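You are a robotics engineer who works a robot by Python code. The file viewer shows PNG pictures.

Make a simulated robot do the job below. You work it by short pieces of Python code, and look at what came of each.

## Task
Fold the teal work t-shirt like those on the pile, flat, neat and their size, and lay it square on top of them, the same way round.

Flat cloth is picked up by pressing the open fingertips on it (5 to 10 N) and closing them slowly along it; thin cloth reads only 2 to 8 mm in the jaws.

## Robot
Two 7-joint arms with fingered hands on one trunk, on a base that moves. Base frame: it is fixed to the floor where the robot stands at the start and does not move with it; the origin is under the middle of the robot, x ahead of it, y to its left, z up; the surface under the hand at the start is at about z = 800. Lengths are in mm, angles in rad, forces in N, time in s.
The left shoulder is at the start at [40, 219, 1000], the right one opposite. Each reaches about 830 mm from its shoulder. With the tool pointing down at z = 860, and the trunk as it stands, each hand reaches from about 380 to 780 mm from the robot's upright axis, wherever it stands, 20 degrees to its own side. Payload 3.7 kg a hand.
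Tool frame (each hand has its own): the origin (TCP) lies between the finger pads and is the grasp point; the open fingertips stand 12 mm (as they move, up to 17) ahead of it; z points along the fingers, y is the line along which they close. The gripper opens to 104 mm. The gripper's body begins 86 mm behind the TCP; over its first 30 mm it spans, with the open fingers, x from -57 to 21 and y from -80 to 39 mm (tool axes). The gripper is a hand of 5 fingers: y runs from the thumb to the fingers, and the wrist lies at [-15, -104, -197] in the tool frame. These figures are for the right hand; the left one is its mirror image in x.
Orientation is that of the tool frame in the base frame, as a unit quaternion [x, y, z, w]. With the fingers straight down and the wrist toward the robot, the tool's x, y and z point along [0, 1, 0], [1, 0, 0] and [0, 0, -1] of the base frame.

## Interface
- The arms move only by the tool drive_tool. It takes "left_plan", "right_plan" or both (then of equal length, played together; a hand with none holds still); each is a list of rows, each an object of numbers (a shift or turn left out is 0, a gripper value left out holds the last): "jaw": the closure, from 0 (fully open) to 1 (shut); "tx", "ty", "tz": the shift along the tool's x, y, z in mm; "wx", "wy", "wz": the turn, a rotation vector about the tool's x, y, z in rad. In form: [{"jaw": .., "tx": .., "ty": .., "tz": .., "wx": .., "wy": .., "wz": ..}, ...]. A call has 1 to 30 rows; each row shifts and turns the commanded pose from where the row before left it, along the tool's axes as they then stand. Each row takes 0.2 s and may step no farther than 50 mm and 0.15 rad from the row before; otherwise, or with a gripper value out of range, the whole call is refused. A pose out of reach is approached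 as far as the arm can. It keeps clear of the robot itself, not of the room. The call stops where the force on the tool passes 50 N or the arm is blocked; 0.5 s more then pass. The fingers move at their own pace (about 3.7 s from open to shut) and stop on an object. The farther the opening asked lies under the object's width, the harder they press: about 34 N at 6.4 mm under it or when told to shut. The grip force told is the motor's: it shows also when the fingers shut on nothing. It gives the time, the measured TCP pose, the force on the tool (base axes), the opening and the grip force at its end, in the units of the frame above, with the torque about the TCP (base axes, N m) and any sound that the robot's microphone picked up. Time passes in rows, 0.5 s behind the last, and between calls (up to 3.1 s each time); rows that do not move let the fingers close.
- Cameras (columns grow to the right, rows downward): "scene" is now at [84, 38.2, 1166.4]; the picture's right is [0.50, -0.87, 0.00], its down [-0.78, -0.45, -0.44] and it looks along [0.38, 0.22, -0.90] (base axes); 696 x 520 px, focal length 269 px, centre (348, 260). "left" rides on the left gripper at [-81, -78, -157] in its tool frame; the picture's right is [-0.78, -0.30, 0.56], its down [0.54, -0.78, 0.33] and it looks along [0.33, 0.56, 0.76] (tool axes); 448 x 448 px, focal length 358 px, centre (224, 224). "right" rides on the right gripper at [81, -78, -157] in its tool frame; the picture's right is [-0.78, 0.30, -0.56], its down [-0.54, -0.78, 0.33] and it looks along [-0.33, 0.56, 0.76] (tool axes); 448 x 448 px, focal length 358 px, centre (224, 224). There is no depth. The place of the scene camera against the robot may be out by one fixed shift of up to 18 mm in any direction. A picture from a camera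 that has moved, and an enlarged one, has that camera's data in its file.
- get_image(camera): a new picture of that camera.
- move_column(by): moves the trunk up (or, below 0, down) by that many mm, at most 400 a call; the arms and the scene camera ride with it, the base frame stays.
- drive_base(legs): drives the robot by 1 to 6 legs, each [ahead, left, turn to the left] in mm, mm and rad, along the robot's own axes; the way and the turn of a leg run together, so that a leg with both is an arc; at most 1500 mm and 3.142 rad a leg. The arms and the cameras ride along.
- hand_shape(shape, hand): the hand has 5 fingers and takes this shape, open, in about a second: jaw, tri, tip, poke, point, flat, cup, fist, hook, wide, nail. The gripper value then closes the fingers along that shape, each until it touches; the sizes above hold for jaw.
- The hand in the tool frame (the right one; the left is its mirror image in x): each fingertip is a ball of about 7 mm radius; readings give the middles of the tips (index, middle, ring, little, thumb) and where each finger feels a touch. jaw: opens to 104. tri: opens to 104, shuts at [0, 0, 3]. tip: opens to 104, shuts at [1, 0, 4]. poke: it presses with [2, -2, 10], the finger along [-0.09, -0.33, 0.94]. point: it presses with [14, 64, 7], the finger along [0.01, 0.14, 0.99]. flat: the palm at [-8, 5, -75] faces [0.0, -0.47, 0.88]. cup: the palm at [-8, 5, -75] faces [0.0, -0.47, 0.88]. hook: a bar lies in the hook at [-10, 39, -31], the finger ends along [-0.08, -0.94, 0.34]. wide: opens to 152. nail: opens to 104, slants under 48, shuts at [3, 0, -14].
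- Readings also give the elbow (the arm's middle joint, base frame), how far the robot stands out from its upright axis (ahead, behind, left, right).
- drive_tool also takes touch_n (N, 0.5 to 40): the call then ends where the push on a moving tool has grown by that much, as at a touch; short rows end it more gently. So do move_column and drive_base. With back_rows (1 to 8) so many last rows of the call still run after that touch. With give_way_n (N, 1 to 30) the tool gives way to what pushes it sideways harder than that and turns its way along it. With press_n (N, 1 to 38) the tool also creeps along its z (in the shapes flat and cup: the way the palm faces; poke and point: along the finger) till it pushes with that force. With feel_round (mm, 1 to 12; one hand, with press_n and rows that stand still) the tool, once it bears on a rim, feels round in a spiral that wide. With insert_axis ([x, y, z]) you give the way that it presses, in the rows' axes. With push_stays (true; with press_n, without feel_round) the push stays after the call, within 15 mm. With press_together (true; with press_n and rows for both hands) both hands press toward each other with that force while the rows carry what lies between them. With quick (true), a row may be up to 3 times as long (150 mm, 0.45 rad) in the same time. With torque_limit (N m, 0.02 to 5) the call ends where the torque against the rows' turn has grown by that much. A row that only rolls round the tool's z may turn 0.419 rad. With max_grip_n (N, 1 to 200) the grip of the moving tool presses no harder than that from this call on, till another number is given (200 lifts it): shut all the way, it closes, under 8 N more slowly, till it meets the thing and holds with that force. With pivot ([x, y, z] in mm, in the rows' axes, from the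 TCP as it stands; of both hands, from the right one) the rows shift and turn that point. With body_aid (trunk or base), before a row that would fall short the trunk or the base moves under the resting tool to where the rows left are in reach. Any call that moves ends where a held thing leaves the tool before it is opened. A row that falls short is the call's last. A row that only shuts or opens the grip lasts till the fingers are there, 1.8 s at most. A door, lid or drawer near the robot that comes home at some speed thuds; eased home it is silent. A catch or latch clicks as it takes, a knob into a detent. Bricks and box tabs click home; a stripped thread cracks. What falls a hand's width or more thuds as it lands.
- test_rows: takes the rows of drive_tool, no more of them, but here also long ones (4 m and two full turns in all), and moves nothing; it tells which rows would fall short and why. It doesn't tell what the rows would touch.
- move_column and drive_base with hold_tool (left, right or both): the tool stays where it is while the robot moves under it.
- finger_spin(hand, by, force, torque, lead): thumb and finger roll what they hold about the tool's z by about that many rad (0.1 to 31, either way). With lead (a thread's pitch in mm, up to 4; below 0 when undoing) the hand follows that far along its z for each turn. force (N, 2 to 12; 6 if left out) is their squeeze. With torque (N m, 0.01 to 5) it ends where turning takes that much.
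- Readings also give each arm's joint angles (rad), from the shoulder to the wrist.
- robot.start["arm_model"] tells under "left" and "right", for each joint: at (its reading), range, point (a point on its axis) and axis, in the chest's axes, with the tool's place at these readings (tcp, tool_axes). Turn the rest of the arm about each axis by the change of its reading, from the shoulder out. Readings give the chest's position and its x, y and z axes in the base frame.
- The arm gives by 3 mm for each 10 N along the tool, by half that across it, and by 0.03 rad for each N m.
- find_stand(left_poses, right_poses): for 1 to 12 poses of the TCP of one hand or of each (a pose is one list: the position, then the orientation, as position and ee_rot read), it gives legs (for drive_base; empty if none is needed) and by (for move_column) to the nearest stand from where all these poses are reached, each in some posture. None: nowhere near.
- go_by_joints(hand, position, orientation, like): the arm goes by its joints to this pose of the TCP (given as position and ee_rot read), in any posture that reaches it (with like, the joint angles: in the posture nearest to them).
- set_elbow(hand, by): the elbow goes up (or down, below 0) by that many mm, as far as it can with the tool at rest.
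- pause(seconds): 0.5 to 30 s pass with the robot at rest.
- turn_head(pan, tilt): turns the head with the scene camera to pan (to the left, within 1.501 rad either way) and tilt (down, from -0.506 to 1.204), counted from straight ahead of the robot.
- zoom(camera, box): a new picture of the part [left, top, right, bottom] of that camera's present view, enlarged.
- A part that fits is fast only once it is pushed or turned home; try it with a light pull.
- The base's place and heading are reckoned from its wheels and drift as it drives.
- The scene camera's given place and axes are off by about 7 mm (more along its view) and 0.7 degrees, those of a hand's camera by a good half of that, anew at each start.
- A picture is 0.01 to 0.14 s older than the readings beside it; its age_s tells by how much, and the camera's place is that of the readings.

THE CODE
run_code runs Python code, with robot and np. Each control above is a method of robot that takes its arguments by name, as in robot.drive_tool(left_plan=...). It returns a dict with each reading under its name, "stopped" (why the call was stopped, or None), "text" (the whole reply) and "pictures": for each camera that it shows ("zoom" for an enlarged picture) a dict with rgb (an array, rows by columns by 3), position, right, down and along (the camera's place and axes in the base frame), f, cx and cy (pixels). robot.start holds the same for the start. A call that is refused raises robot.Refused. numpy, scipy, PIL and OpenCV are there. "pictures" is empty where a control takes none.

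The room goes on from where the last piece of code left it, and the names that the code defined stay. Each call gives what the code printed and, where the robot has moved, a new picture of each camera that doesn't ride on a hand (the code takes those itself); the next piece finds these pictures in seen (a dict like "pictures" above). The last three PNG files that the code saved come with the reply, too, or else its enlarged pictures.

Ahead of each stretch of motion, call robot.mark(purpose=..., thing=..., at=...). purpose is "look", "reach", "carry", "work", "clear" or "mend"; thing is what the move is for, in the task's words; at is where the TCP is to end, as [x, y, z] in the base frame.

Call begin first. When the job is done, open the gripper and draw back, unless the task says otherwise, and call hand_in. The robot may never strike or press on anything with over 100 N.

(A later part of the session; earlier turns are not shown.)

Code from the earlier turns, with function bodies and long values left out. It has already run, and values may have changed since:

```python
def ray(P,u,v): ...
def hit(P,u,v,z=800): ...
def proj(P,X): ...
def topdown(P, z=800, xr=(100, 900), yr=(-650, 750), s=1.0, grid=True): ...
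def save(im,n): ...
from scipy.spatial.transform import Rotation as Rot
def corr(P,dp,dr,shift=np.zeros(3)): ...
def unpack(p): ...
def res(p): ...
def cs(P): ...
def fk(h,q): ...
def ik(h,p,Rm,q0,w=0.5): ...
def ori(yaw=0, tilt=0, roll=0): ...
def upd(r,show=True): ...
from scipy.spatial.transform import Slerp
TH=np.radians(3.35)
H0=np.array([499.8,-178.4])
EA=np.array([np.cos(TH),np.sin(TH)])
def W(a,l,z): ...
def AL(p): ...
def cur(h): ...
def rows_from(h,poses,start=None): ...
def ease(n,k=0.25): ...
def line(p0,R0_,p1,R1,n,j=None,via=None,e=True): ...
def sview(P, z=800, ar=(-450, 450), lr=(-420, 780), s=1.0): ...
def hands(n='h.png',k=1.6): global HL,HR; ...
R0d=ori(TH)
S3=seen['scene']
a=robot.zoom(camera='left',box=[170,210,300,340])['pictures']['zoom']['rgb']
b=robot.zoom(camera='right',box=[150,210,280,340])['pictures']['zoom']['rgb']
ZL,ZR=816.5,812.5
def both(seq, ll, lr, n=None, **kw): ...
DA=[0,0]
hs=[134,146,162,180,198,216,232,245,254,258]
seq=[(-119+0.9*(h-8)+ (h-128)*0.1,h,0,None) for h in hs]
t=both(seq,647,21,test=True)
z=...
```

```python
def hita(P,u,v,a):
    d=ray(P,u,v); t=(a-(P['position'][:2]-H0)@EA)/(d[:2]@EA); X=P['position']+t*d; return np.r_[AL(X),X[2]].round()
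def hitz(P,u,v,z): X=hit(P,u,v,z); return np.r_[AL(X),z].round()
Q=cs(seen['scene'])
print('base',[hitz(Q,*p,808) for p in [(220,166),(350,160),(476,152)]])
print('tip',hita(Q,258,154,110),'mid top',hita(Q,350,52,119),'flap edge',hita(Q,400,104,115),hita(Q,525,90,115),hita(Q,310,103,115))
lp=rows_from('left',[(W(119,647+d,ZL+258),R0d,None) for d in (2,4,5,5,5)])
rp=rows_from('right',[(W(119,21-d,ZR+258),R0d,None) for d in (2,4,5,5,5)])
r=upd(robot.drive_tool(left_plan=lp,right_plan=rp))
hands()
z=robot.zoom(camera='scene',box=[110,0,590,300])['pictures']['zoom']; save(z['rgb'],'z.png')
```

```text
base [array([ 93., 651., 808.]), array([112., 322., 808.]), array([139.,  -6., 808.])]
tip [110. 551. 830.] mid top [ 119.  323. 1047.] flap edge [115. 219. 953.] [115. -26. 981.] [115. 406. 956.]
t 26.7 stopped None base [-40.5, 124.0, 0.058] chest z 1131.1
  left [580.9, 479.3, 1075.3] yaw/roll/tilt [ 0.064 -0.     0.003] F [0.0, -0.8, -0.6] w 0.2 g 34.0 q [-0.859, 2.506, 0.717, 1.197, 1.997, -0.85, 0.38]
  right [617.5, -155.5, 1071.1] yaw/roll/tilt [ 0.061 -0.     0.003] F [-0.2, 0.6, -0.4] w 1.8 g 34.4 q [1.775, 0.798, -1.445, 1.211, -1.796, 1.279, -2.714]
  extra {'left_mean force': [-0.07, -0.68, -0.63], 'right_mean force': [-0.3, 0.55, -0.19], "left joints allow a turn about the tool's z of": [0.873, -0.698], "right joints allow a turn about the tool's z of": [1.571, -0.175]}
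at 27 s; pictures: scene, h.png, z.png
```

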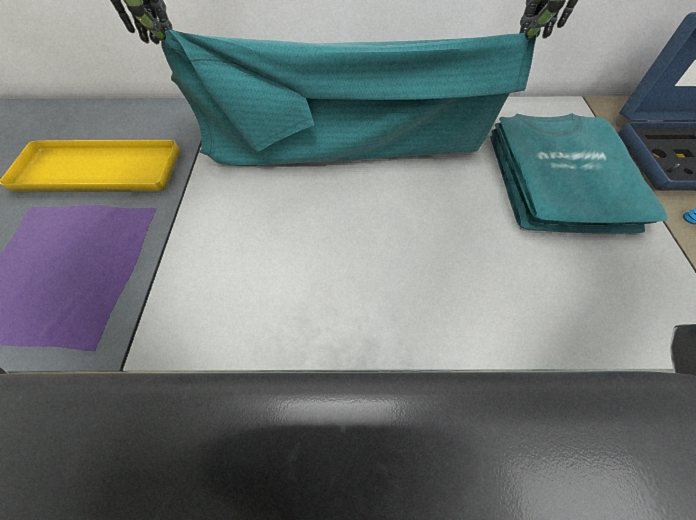

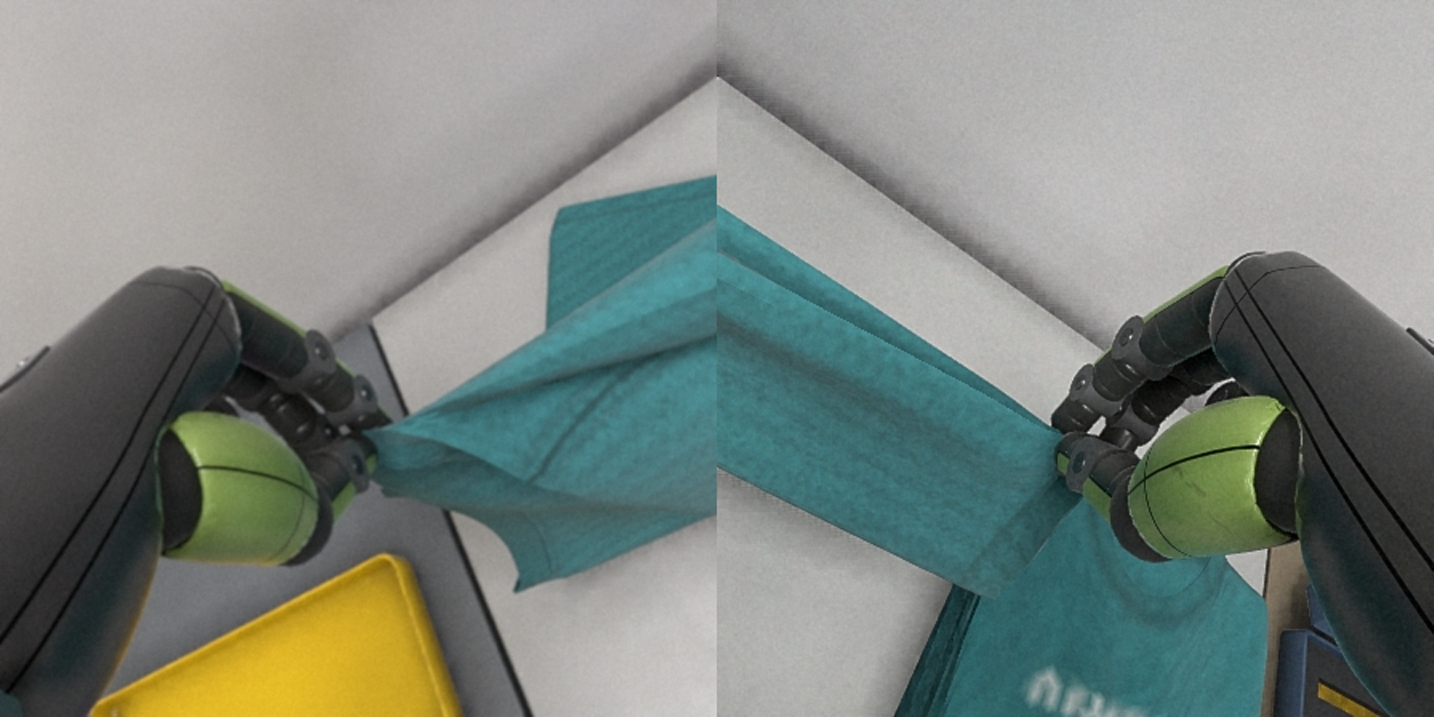

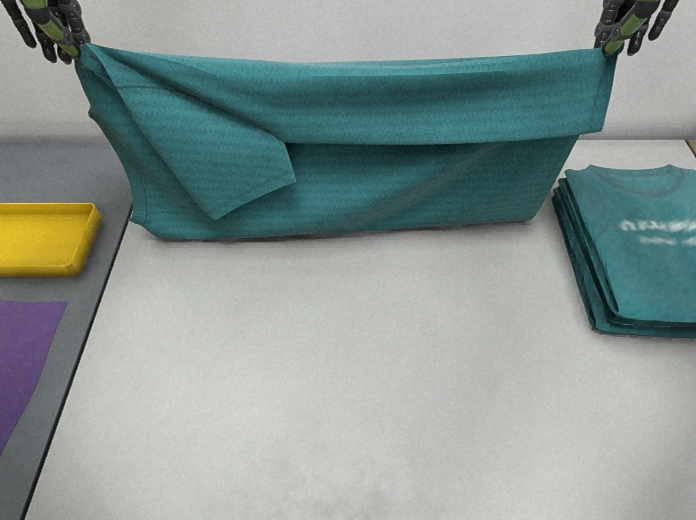

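```python
robot.mark(purpose='work',thing='teal t-shirt, lay the near side under',at=W(-160,650,820).tolist())
seq=[(112,255,0,None),(98,246,0,None),(80,233,0,None),(61,218,0,None),(42,201,0,None),(23,183,0.02,None),(5,164,0.04,None),(-12,146,0.06,None),(-26,131,0.08,None),(-36,121,0.09,None)]
r=both(seq,652,16)
hands()
z=robot.zoom(camera='scene',box=[110,60,590,360])['pictures']['zoom']; save(z['rgb'],'z.png')
```

```text
t 29.8 stopped None base [-40.5, 124.0, 0.058] chest z 1130.7
  left [424.6, 471.0, 937.8] yaw/roll/tilt [0.054 0.005 0.089] F [-0.1, -0.7, -0.5] w 0.2 g 33.3 q [-0.602, 2.128, 0.328, 2.084, 1.007, -0.63, 1.272]
  right [462.0, -164.8, 933.4] yaw/roll/tilt [0.058 0.001 0.079] F [-0.5, 0.2, -0.3] w 1.8 g 34.3 q [1.538, 1.319, -1.562, 2.082, -2.149, 1.056, -2.222]
  extra {"left joints allow a turn about the tool's z of": [0.175, -2.269], "right joints allow a turn about the tool's z of": [5.585, -0.349]}
at 31 s; pictures: scene, h.png, z.png
```

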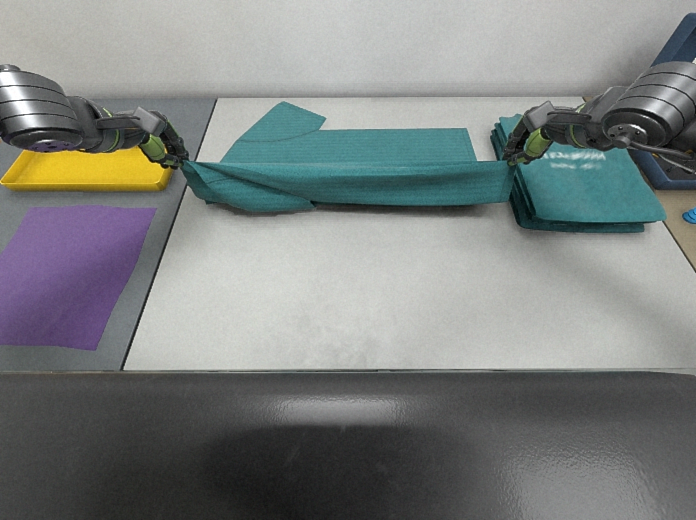

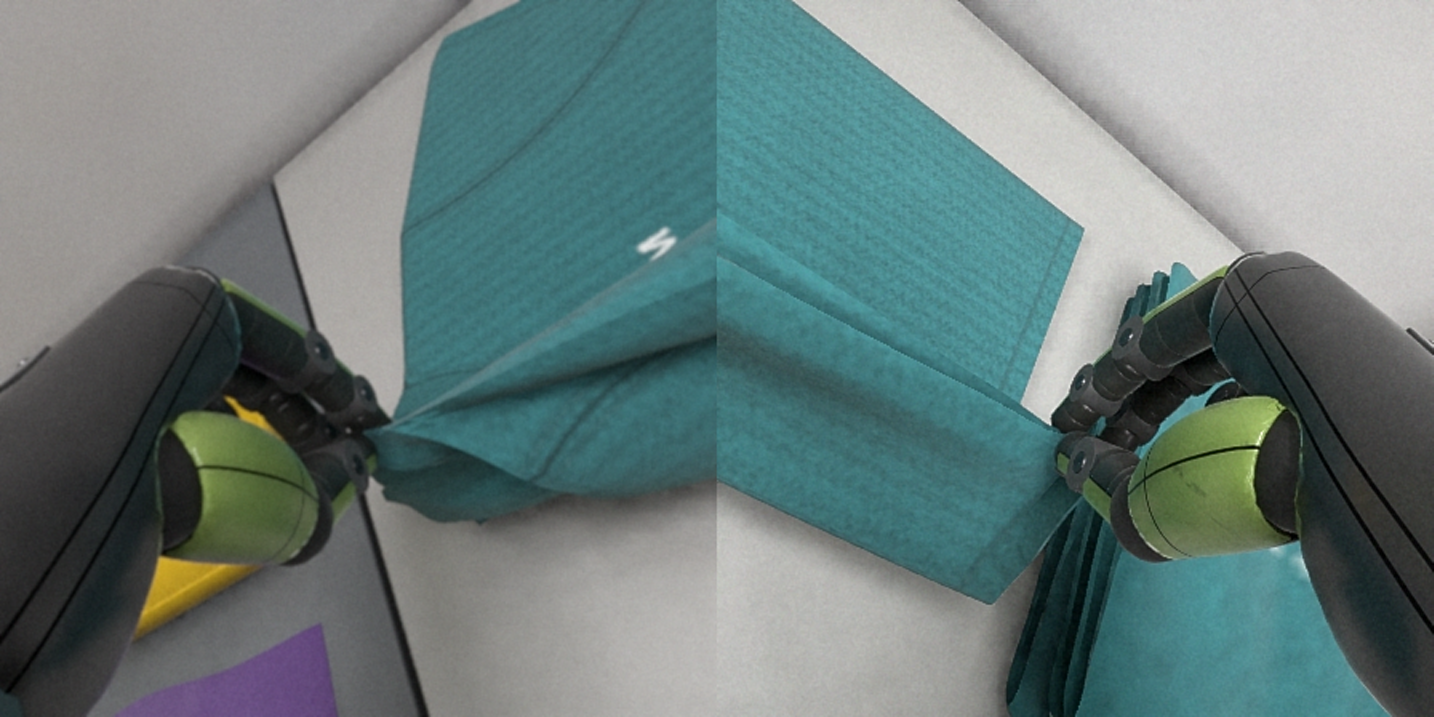

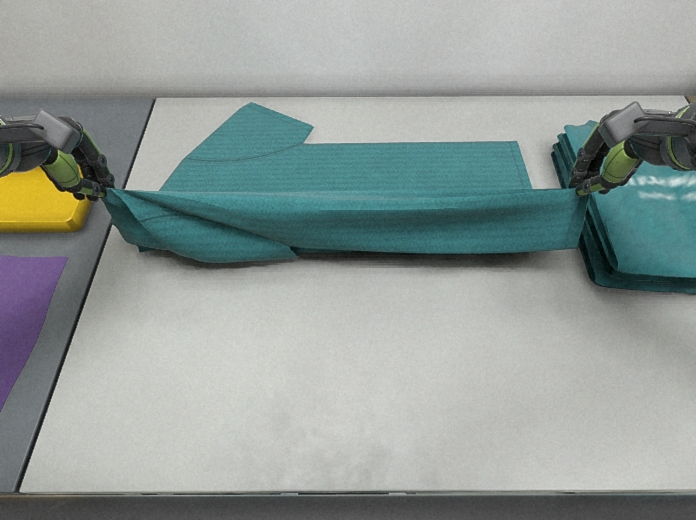

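```python
seq=[(-44,115,0.1,None),(-58,104,0.12,None),(-73,92,0.14,None),(-88,79,0.16,None),(-103,66,0.18,None),(-117,53,0.2,None),(-130,41,0.22,None),(-141,30,0.24,None),(-150,20,0.26,None),(-156,13,0.28,None),(-160,8,0.3,None)]
t=both(seq,652,16,test=True); print(t['text'])
if 'every row is in reach' in t['text']:
    r=both(seq,652,16)
    hands()
    save(sview(cs(seen['scene'] if False else robot.get_image(camera='scene')['pictures']['scene']),z=803),'t0.png')
```

```text
every row is in reach
left fingertips at the last pose, as now bent (base frame): [[317.0, 456.0, 824.0], [302.0, 473.0, 824.0], [303.0, 490.0, 825.0], [300.0, 505.0, 837.0], [308.0, 463.0, 828.0]]
right fingertips at the last pose, as now bent (base frame): [[354.0, -163.0, 820.0], [349.0, -182.0, 820.0], [345.0, -198.0, 820.0], [343.0, -214.0, 833.0], [341.0, -168.0, 822.0]]
t 37.0 stopped None base [-40.5, 124.0, 0.058] chest z 1129.5
  left [302.8, 464.0, 825.0] yaw/roll/tilt [ 0.058 -0.002  0.303] F [-0.5, -0.2, 0.1] w 0.2 g 33.8 q [-0.73, 1.26, 0.161, 2.433, 0.084, -0.829, 1.208]
  right [340.4, -170.8, 820.2] yaw/roll/tilt [ 0.061 -0.001  0.304] F [-0.7, 0.0, 0.7] w 1.4 g 34.0 q [-0.564, 0.787, 0.229, 2.424, -2.8, 0.923, -2.576]
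  extra {"left joints allow a turn about the tool's z of": [0.349, -1.222], "right joints allow a turn about the tool's z of": [0.0, -0.524]}
at 37 s; pictures: scene, h.png, t0.png
```

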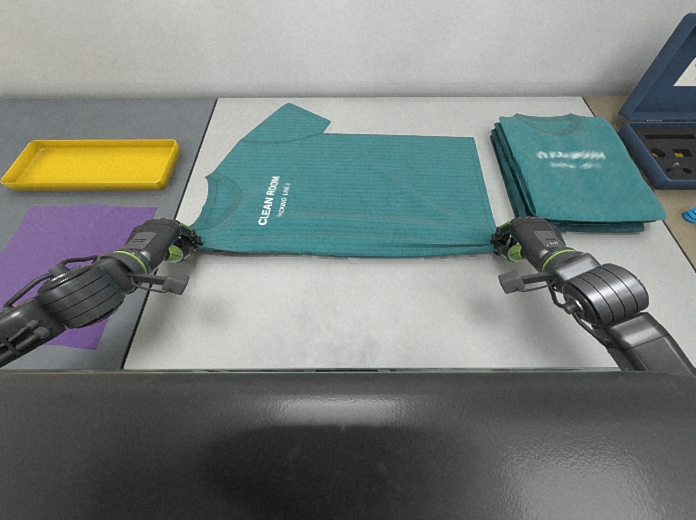

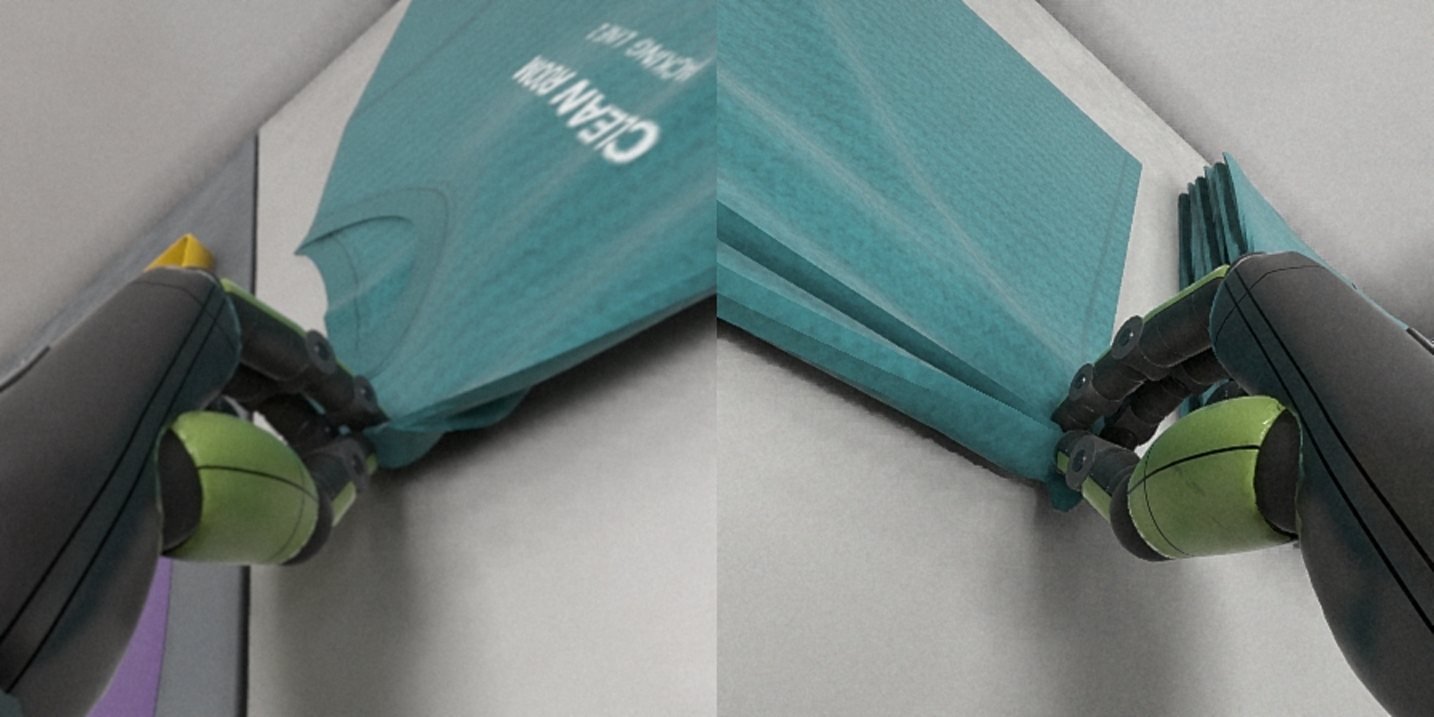

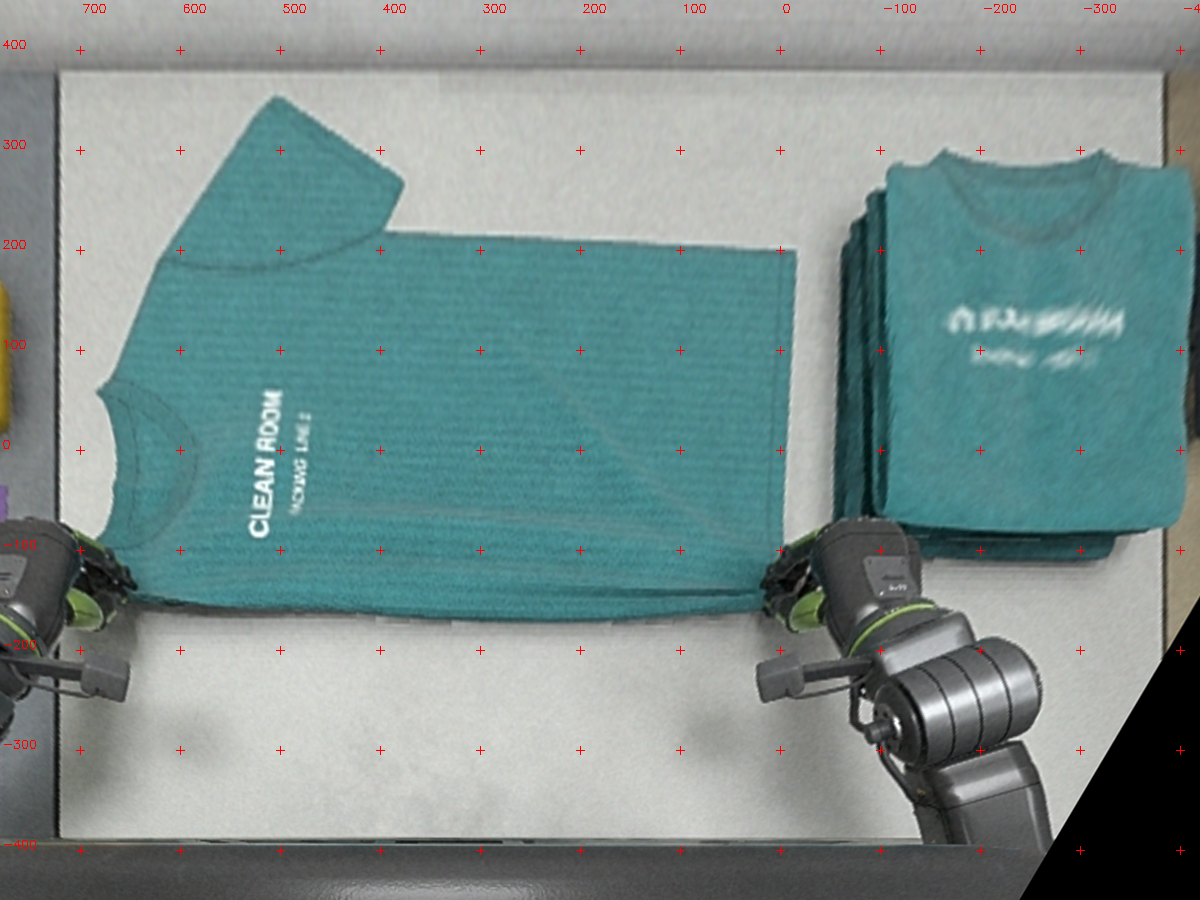

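```python
robot.mark(purpose='clear',thing='teal t-shirt, near fold',at=W(-170,650,890).tolist())
def seq2(S):
    # S: list of (aL,lL,aR,lR,h,tilt,jaw)
    lp=rows_from('left',[(W(aL,lL,ZL+h),ori(TH,t),j) for aL,lL,aR,lR,h,t,j in S])
    rp=rows_from('right',[(W(aR,lR,ZR+h),ori(TH,t),j) for aL,lL,aR,lR,h,t,j in S])
    return dict(left_plan=lp,right_plan=rp)
S=[(-160,649,-160,19,6,.3,None),(-160,647,-160,21,5,.3,None)]
for i,j in enumerate([0.94,0.885,0.83,0.775,0.72,0.665]):
    S.append((-160-2.6*(i+1),647,-160-2.6*(i+1),21,5+0.8*(i+1),.3,j))
S+=[(-177,647,-177,21,13,.3,0.62),(-179,647,-179,21,22,.29,0.62),(-180,647,-180,21,36,.27,0.62),(-178,647,-178,21,54,.24,0.62),(-172,647,-172,21,70,.2,0.62)]
r=upd(robot.drive_tool(**seq2(S)))
hands()
S4=robot.get_image(camera='scene')['pictures']['scene']
z=robot.zoom(camera='scene',box=[160,80,540,330])['pictures']['zoom']
save(sview(cs(z),z=804,ar=(-260,400),lr=(-100,780),s=1.5),'t0.png')
```

```text
t 39.6 stopped None base [-40.5, 124.0, 0.058] chest z 1129.6
  left [284.4, 457.5, 837.2] yaw/roll/tilt [ 0.058 -0.003  0.29 ] F [-0.5, 0.2, 0.2] w 38.6 g 0.1 q [-0.881, 1.237, 0.316, 2.51, 0.113, -0.86, 1.18]
  right [320.7, -168.8, 837.1] yaw/roll/tilt [ 0.061 -0.     0.292] F [-0.4, 0.0, 0.0] w 37.6 g 0.1 q [-0.642, 0.801, 0.311, 2.51, -2.768, 0.967, -2.557]
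  extra {'left hand out of reach, approached as far as the arm can': 'row 11 (row 11: joint 4 at its end (1 is at the shoulder); short by 15.0 mm and 0.017 rad)', 'right hand out of reach, approached as far as the arm can': 'row 11 (row 11: joint 4 at its end (1 is at the shoulder); short by 11.0 mm and 0.017 rad)', "left joints allow a turn about the tool's z of": [0.349, 0.0], "right joints allow a turn about the tool's z of": [0.0, -0.524]}
at 40 s; pictures: scene, h.png, t0.png
```

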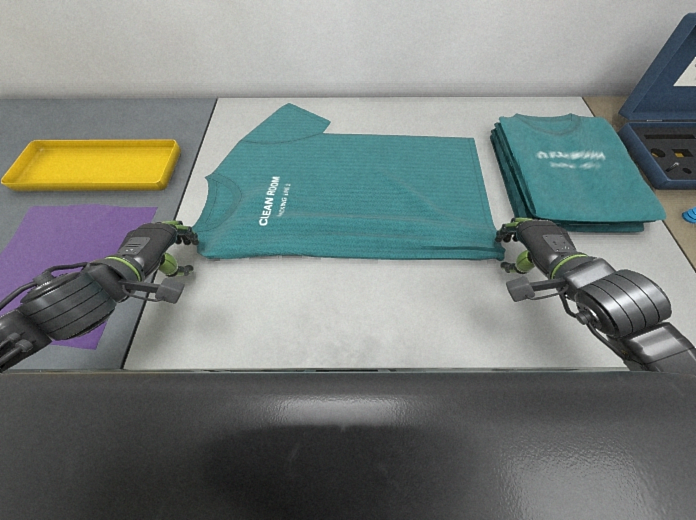

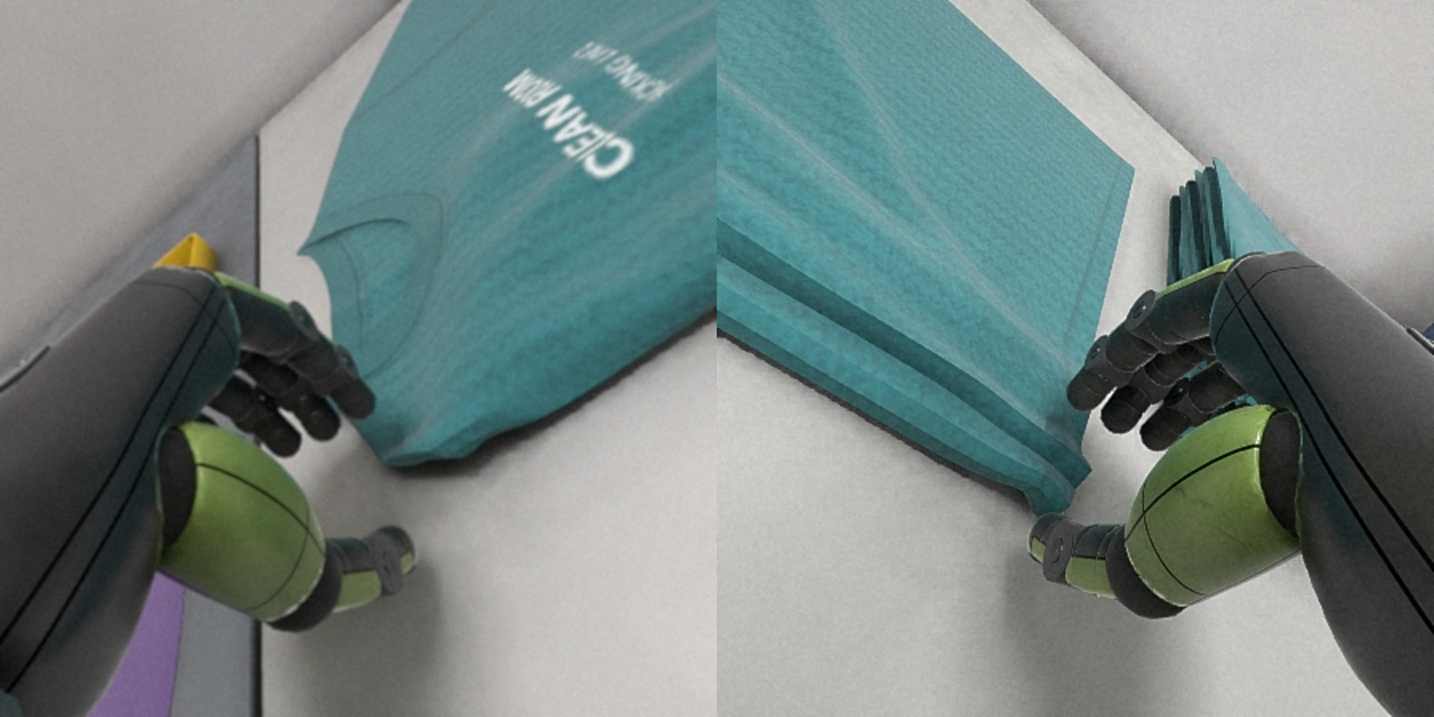

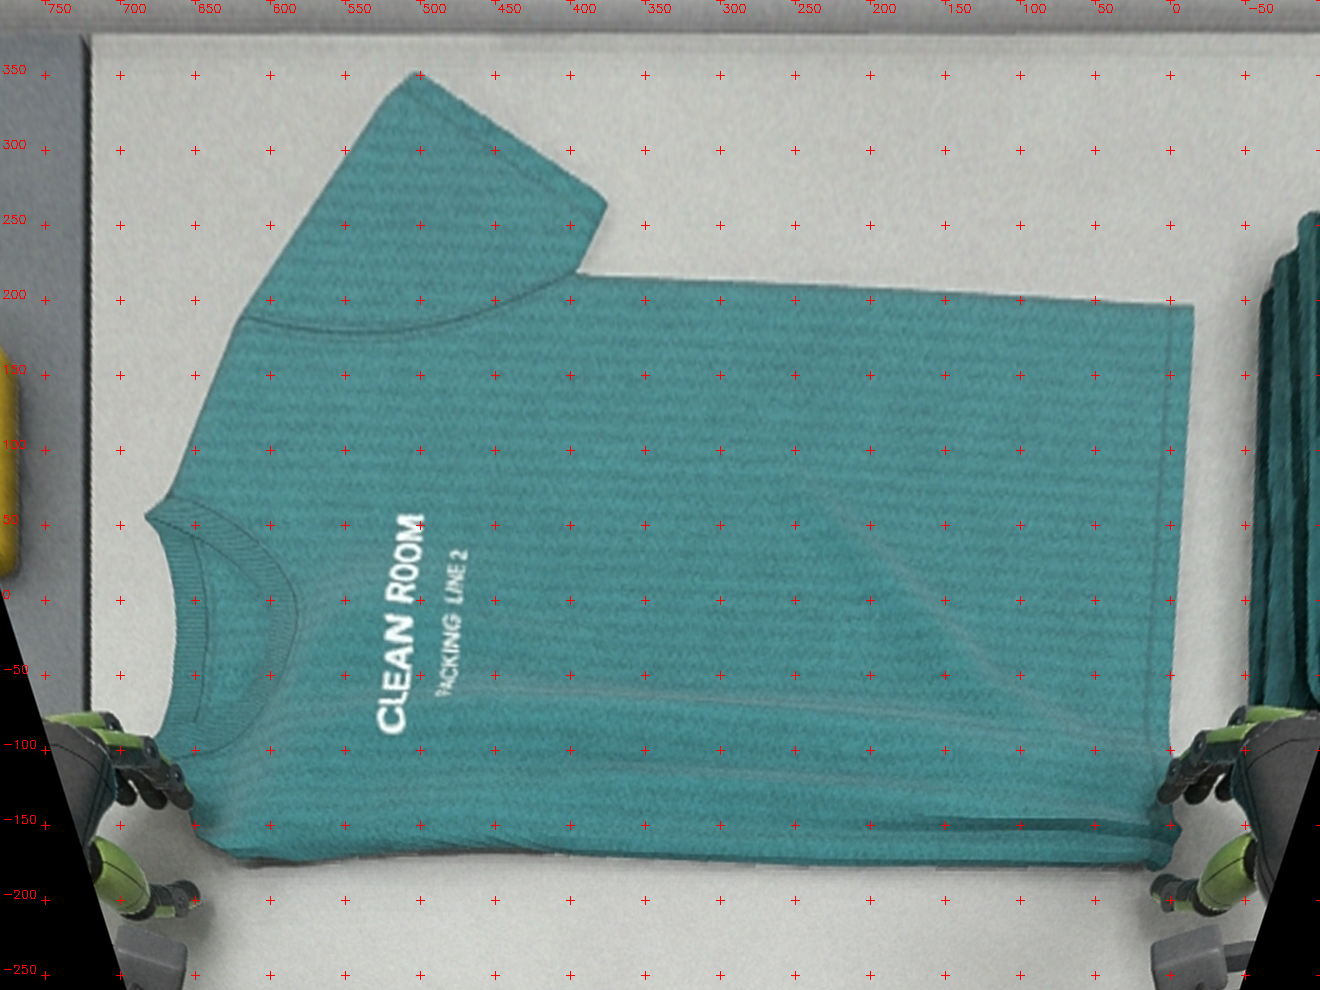

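```python
robot.mark(purpose='reach',thing='teal t-shirt, far fold line at shoulder and hem',at=W(107,624,816).tolist())
def cub(p0,p1,p2,p3,R0_,R1,n,j=None):
    sl=Slerp([0,1],Rot.from_matrix([R0_,R1])); out=[]
    for s in ease(n):
        s=min(s,1.0); P=(1-s)**3*p0+3*s*(1-s)**2*p1+3*s*s*(1-s)*p2+s**3*p3
        out.append((P,sl(s).as_matrix(),j))
    return out
pl,Rl=cur('left'); pr,Rr=cur('right')
lp=rows_from('left',cub(pl,W(-120,645,890),W(100,624,900),W(107,624,838),Rl,R0d,13,0.59))
rp=rows_from('right',cub(pr,W(-120,21,890),W(90,16,900),W(96,16,834),Rr,R0d,13,0.59))
t=robot.test_rows(left_plan=lp,right_plan=rp); print(t['text'])
if 'every row is in reach' in t['text']:
    r=upd(robot.drive_tool(left_plan=lp,right_plan=rp))
    hands()
    save(np.hstack([sview(HL,z=805,ar=(0,300),lr=(480,740),s=2),sview(HR,z=801,ar=(0,300),lr=(-100,160),s=2)]),'t0.png')
```

```text
every row is in reach
left fingertips at the last pose, as now bent (base frame): [[598.0, 446.0, 833.0], [597.0, 463.0, 834.0], [597.0, 479.0, 838.0], [598.0, 496.0, 850.0], [542.0, 449.0, 835.0]]
right fingertips at the last pose, as now bent (base frame): [[620.0, -151.0, 829.0], [621.0, -168.0, 829.0], [623.0, -183.0, 833.0], [626.0, -198.0, 845.0], [568.0, -159.0, 830.0]]
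t 44.0 stopped None base [-40.5, 124.0, 0.058] chest z 1129.4
  left [570.4, 452.0, 837.8] yaw/roll/tilt [0.058 0.004 0.002] F [0.0, 0.1, 0.1] w 42.4 g 0.0 q [0.838, 0.588, -0.571, 1.36, 0.628, -1.258, 0.342]
  right [594.7, -158.2, 833.9] yaw/roll/tilt [0.058 0.003 0.   ] F [-0.1, -0.2, 0.0] w 41.6 g 0.1 q [0.866, 0.738, -0.705, 1.386, -2.372, 1.169, -2.751]
  extra {"left joints allow a turn about the tool's z of": [1.222, -1.745], "right joints allow a turn about the tool's z of": [1.92, -0.175]}
at 44 s; pictures: scene, h.png, t0.png
```

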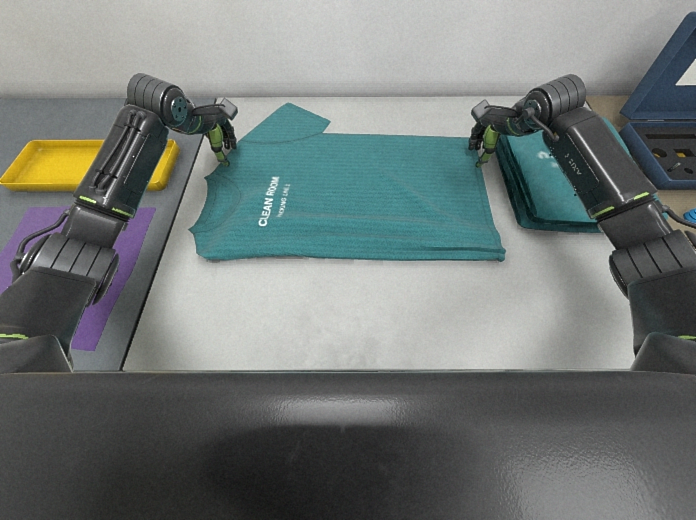

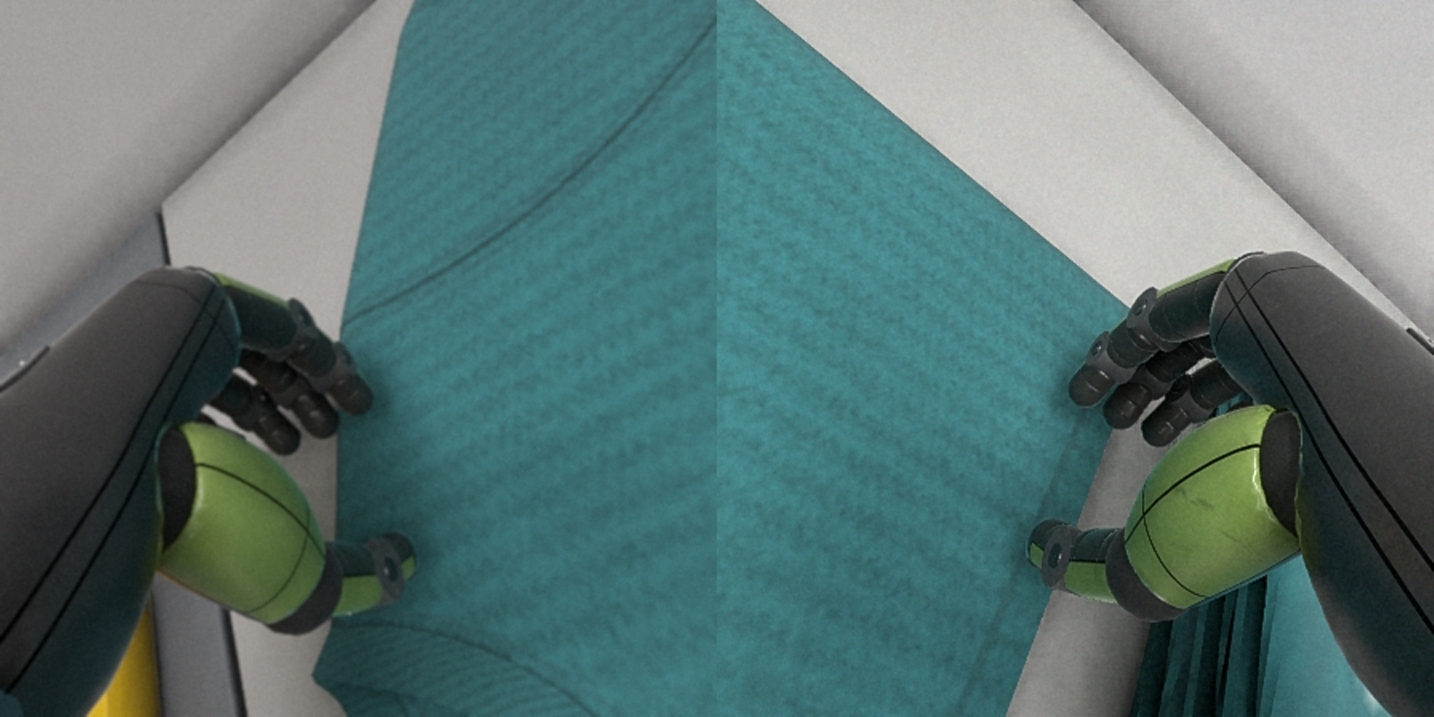

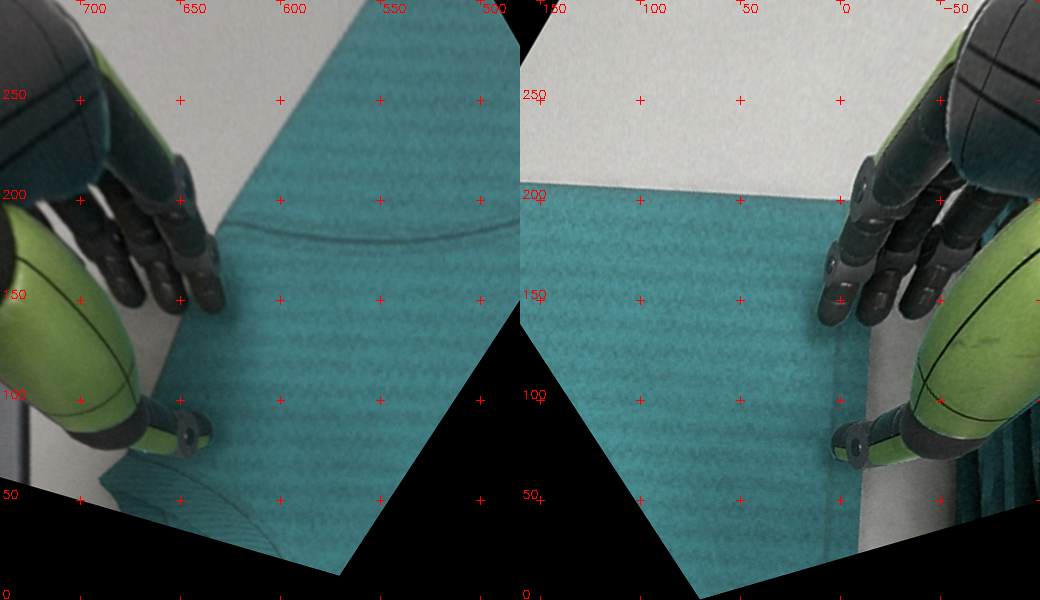

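```python
lp=rows_from('left',line(*cur('left'),W(107,633,812),R0d,7,e=False))
rp=rows_from('right',line(*cur('right'),W(96,11,808),R0d,7,e=False))
r=upd(robot.drive_tool(left_plan=lp,right_plan=rp,touch_n=2.5))
robot.mark(purpose='work',thing='teal t-shirt, pinch the far fold line',at=W(80,632,815).tolist())
rows=[{'tz':0.0} for _ in range(5)]
r=upd(robot.drive_tool(left_plan=rows,right_plan=rows,press_n=7))
print(AL(cur('left')[0]),AL(cur('right')[0]),r['left_torque'],r['right_torque'])
if min(r['left_wrist_force'][2],r['right_wrist_force'][2])>4:
    js=np.linspace(0.59,1.0,9)[1:]
    rows=[{'jaw':float(j),'ty':-3.3} for j in js]+[{'jaw':1.0}]*3
    r=upd(robot.drive_tool(left_plan=rows,right_plan=rows,press_n=7))
    print(r['left_fingertips'],r['right_fingertips']); print(AL(cur('left')[0]),AL(cur('right')[0]))
hands()
z=robot.zoom(camera='scene',box=[160,80,540,330])['pictures']['zoom']
save(sview(cs(z),z=804,ar=(-260,400),lr=(-100,780),s=1.5),'t0.png')
```

```text
t 46.1 stopped stopped in row 7 (left hand): the force on the tool changed by as much as was asked; the commanded pose now lies on the row's line, as far along as the tool got base [-40.5, 124.0, 0.058] chest z 1129.3
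  left [569.8, 458.1, 815.3] yaw/roll/tilt [0.057 0.004 0.002] F [-0.1, 0.1, 1.4] w 42.9 g 0.0 q [0.805, 0.588, -0.571, 1.325, 0.623, -1.201, 0.323]
  right [594.5, -161.1, 809.7] yaw/roll/tilt [0.059 0.003 0.   ] F [0.3, 0.1, 1.4] w 41.9 g 0.0 q [0.834, 0.733, -0.719, 1.351, -2.381, 1.108, -2.758]
  extra {"left joints allow a turn about the tool's z of": [1.222, -1.745], "right joints allow a turn about the tool's z of": [1.745, -0.175], 'stopped in row 7 (left hand)': "the force on the tool changed by as much as was asked; the commanded pose now lies on the row's line, as far along as the tool got"}
t 47.6 stopped None base [-40.5, 124.1, 0.058] chest z 1129.5
  left [570.2, 458.0, 815.2] yaw/roll/tilt [ 0.058 -0.     0.006] F [-0.7, 0.6, 7.0] w 41.3 g 0.1 q [0.806, 0.583, -0.571, 1.314, 0.623, -1.196, 0.319]
  right [594.8, -161.2, 809.4] yaw/roll/tilt [0.052 0.006 0.   ] F [0.0, 0.7, 6.9] w 41.4 g 0.0 q [0.838, 0.726, -0.723, 1.34, -2.384, 1.107, -2.752]
  extra {'left_mean force': [-0.34, 0.2, 5.31], 'right_mean force': [0.06, 0.28, 5.12], "left joints allow a turn about the tool's z of": [1.222, -1.745], "right joints allow a turn about the tool's z of": [1.745, -0.175]}
[107.468 631.199] [95.843 11.619] [-0.01, -0.16, 0.01] [-0.04, 0.16, 0.01]
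t 50.3 stopped None base [-40.5, 124.0, 0.058] chest z 1129.5
  left [544.6, 455.5, 816.0] yaw/roll/tilt [ 0.055 -0.     0.008] F [1.3, -1.0, 8.1] w 3.5 g 34.7 q [0.731, 0.639, -0.55, 1.456, 0.623, -1.227, 0.374]
  right [569.0, -162.1, 809.0] yaw/roll/tilt [0.052 0.007 0.004] F [-0.4, 0.4, 7.6] w 2.9 g 33.9 q [0.77, 0.798, -0.712, 1.478, -2.389, 1.117, -2.684]
  extra {'left_mean force': [1.69, -0.49, 8.17], 'right_mean force': [-0.01, 0.08, 8.17], "left joints allow a turn about the tool's z of": [1.396, -1.92], "right joints allow a turn about the tool's z of": [2.094, -0.175]}
[[-5.6, 12.8, 5.4], [10.4, 10.3, 4.4], [28.0, 2.2, -0.6], [43.2, 5.9, -12.2], [-3.3, 1.7, -1.3]] [[6.4, 11.7, 3.9], [-9.7, 0.1, -0.1], [-26.9, 4.5, 0.8], [-42.1, 5.2, -12.3], [1.5, 8.3, -5.2]]
[ 81.766 630.199] [70.034 12.228]
at 50 s; pictures: scene, h.png, t0.png
```

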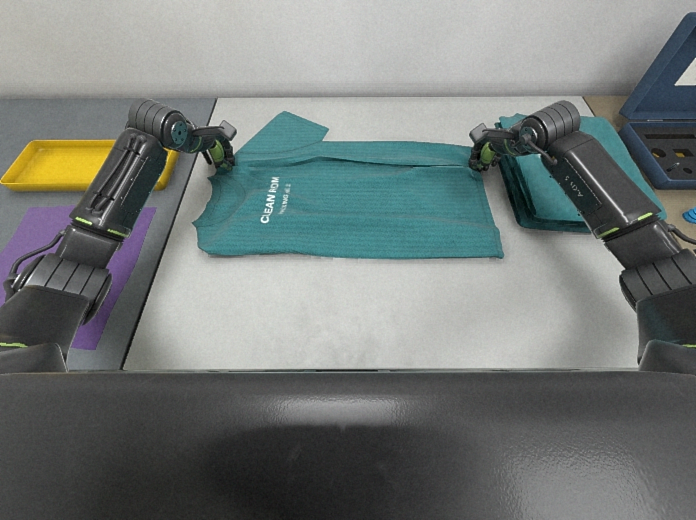

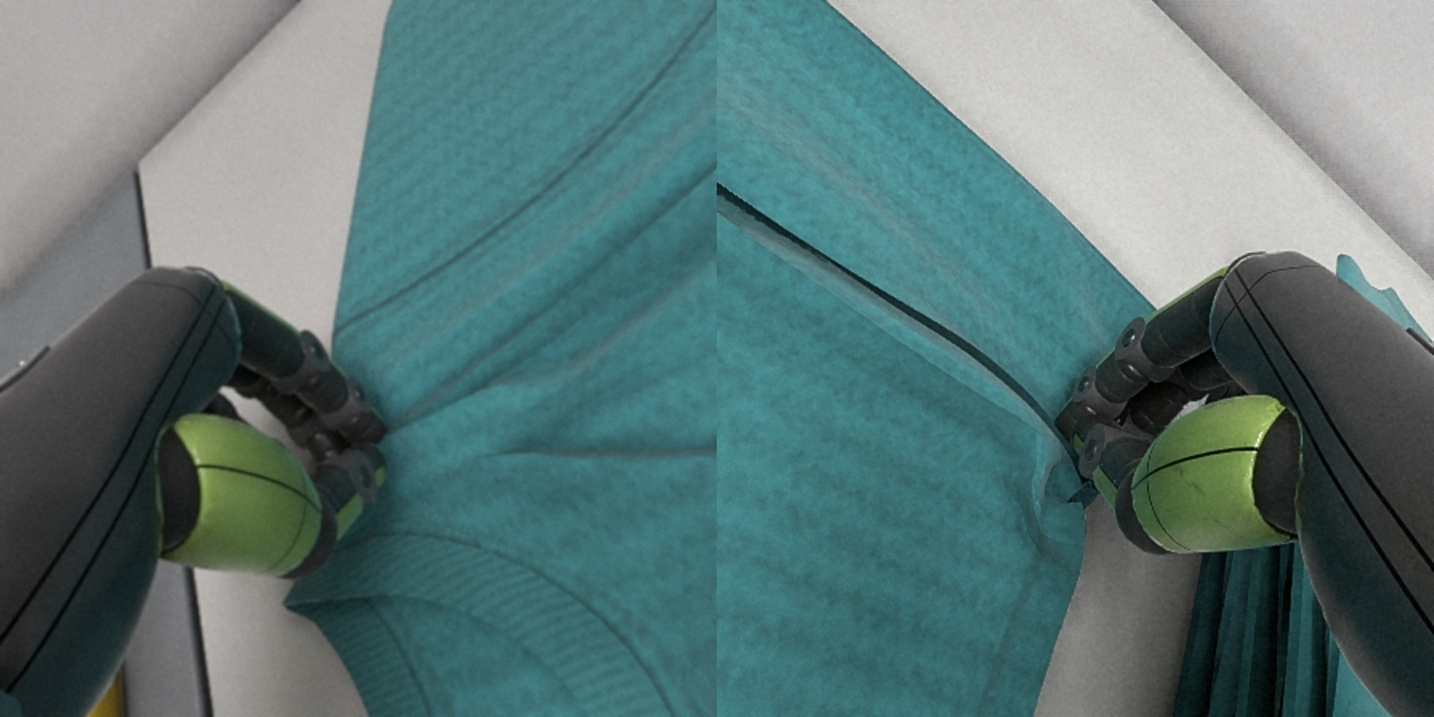

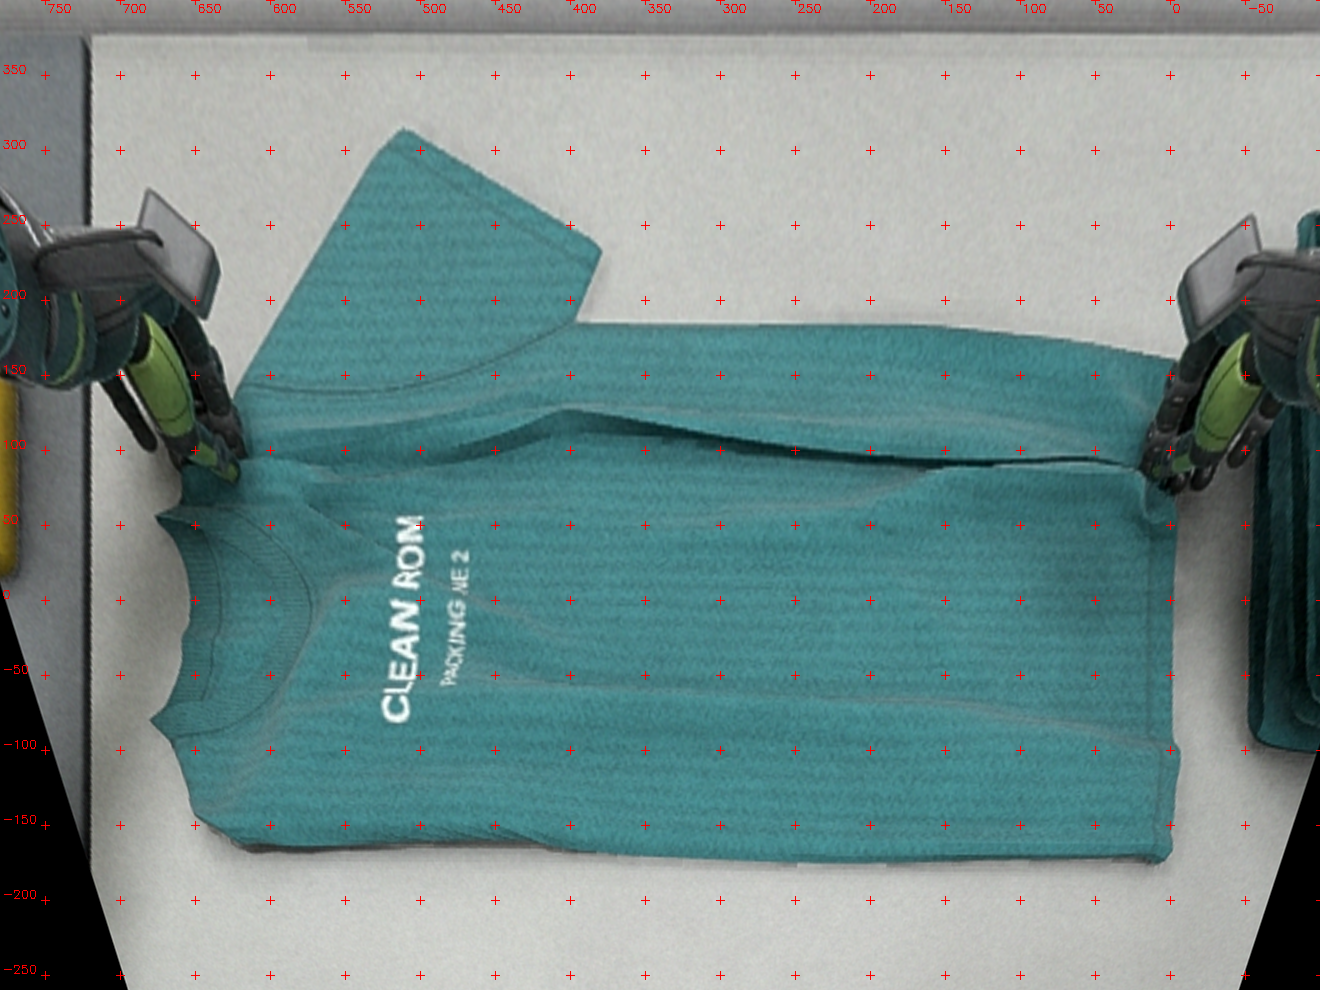

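```python
a=robot.zoom(camera='left',box=[170,210,300,340])['pictures']['zoom']['rgb']; b=robot.zoom(camera='right',box=[170,220,300,350])['pictures']['zoom']['rgb']
save(np.hstack([a,b]),'z0.png')
robot.mark(purpose='work',thing='teal t-shirt, lift the far fold line so the side hangs',at=W(-150,636,1078).tolist())
ZL,ZR=816.5,811.0
def cat(h,c=22.):
    s=np.sqrt(h*h+2*h*c); return s-c*np.arcsinh(s/c)
S=[]
for i,h in enumerate([4,11,21,33,47,61,72,78]):
    d=cat(max(h-6,0)); f=(i+1)/8
    S.append((82-d,630+4*f,70-d,12-4*f,h,0,None))
print(np.round(np.array(S)[:,:5].astype(float)))
r=upd(robot.drive_tool(**seq2(S)))
print(r['left_fingertips'],r['right_fingertips'])
hands()
z=robot.zoom(camera='scene',box=[150,50,550,350])['pictures']['zoom']; save(z['rgb'],'z.png')
```

```text
[[ 82. 630.  70.  12.   4.]
 [ 81. 631.  69.  11.  11.]
 [ 77. 632.  65.  10.  21.]
 [ 70. 632.  58.  10.  33.]
 [ 61. 632.  49.  10.  47.]
 [ 51. 633.  39.   9.  61.]
 [ 42. 634.  30.   8.  72.]
 [ 38. 634.  26.   8.  78.]]
t 51.5 stopped stopped in row 4 (right hand): the held thing left the tool; the commanded pose is now the measured one base [-40.5, 124.0, 0.058] chest z 1129.6
  left [532.6, 458.0, 841.1] yaw/roll/tilt [ 0.066  0.    -0.008] F [-0.1, -0.2, -0.1] w 0.0 g 34.2 q [0.745, 0.672, -0.529, 1.534, 0.651, -1.319, 0.398]
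  right [557.6, -164.7, 837.2] yaw/roll/tilt [ 0.061 -0.001 -0.001] F [-0.2, -0.3, -0.1] w 1.8 g 33.8 q [0.792, 0.848, -0.703, 1.566, -2.351, 1.192, -2.669]
  extra {"left joints allow a turn about the tool's z of": [1.571, -2.094], "right joints allow a turn about the tool's z of": [2.269, -0.175], 'stopped in row 4 (right hand)': 'the held thing left the tool; the commanded pose is now the measured one'}
[[-5.9, 12.3, 5.7], [9.0, 8.3, 4.0], [27.0, 1.1, -0.6], [41.9, 2.9, -12.3], [-4.5, 1.2, -1.4]] [[6.2, 13.5, 4.9], [-10.1, -1.1, -1.2], [-26.4, 2.3, 0.8], [-42.1, 4.2, -11.5], [1.6, 8.4, -4.5]]
at 52 s; pictures: scene, z0.png, h.png, z.png
```

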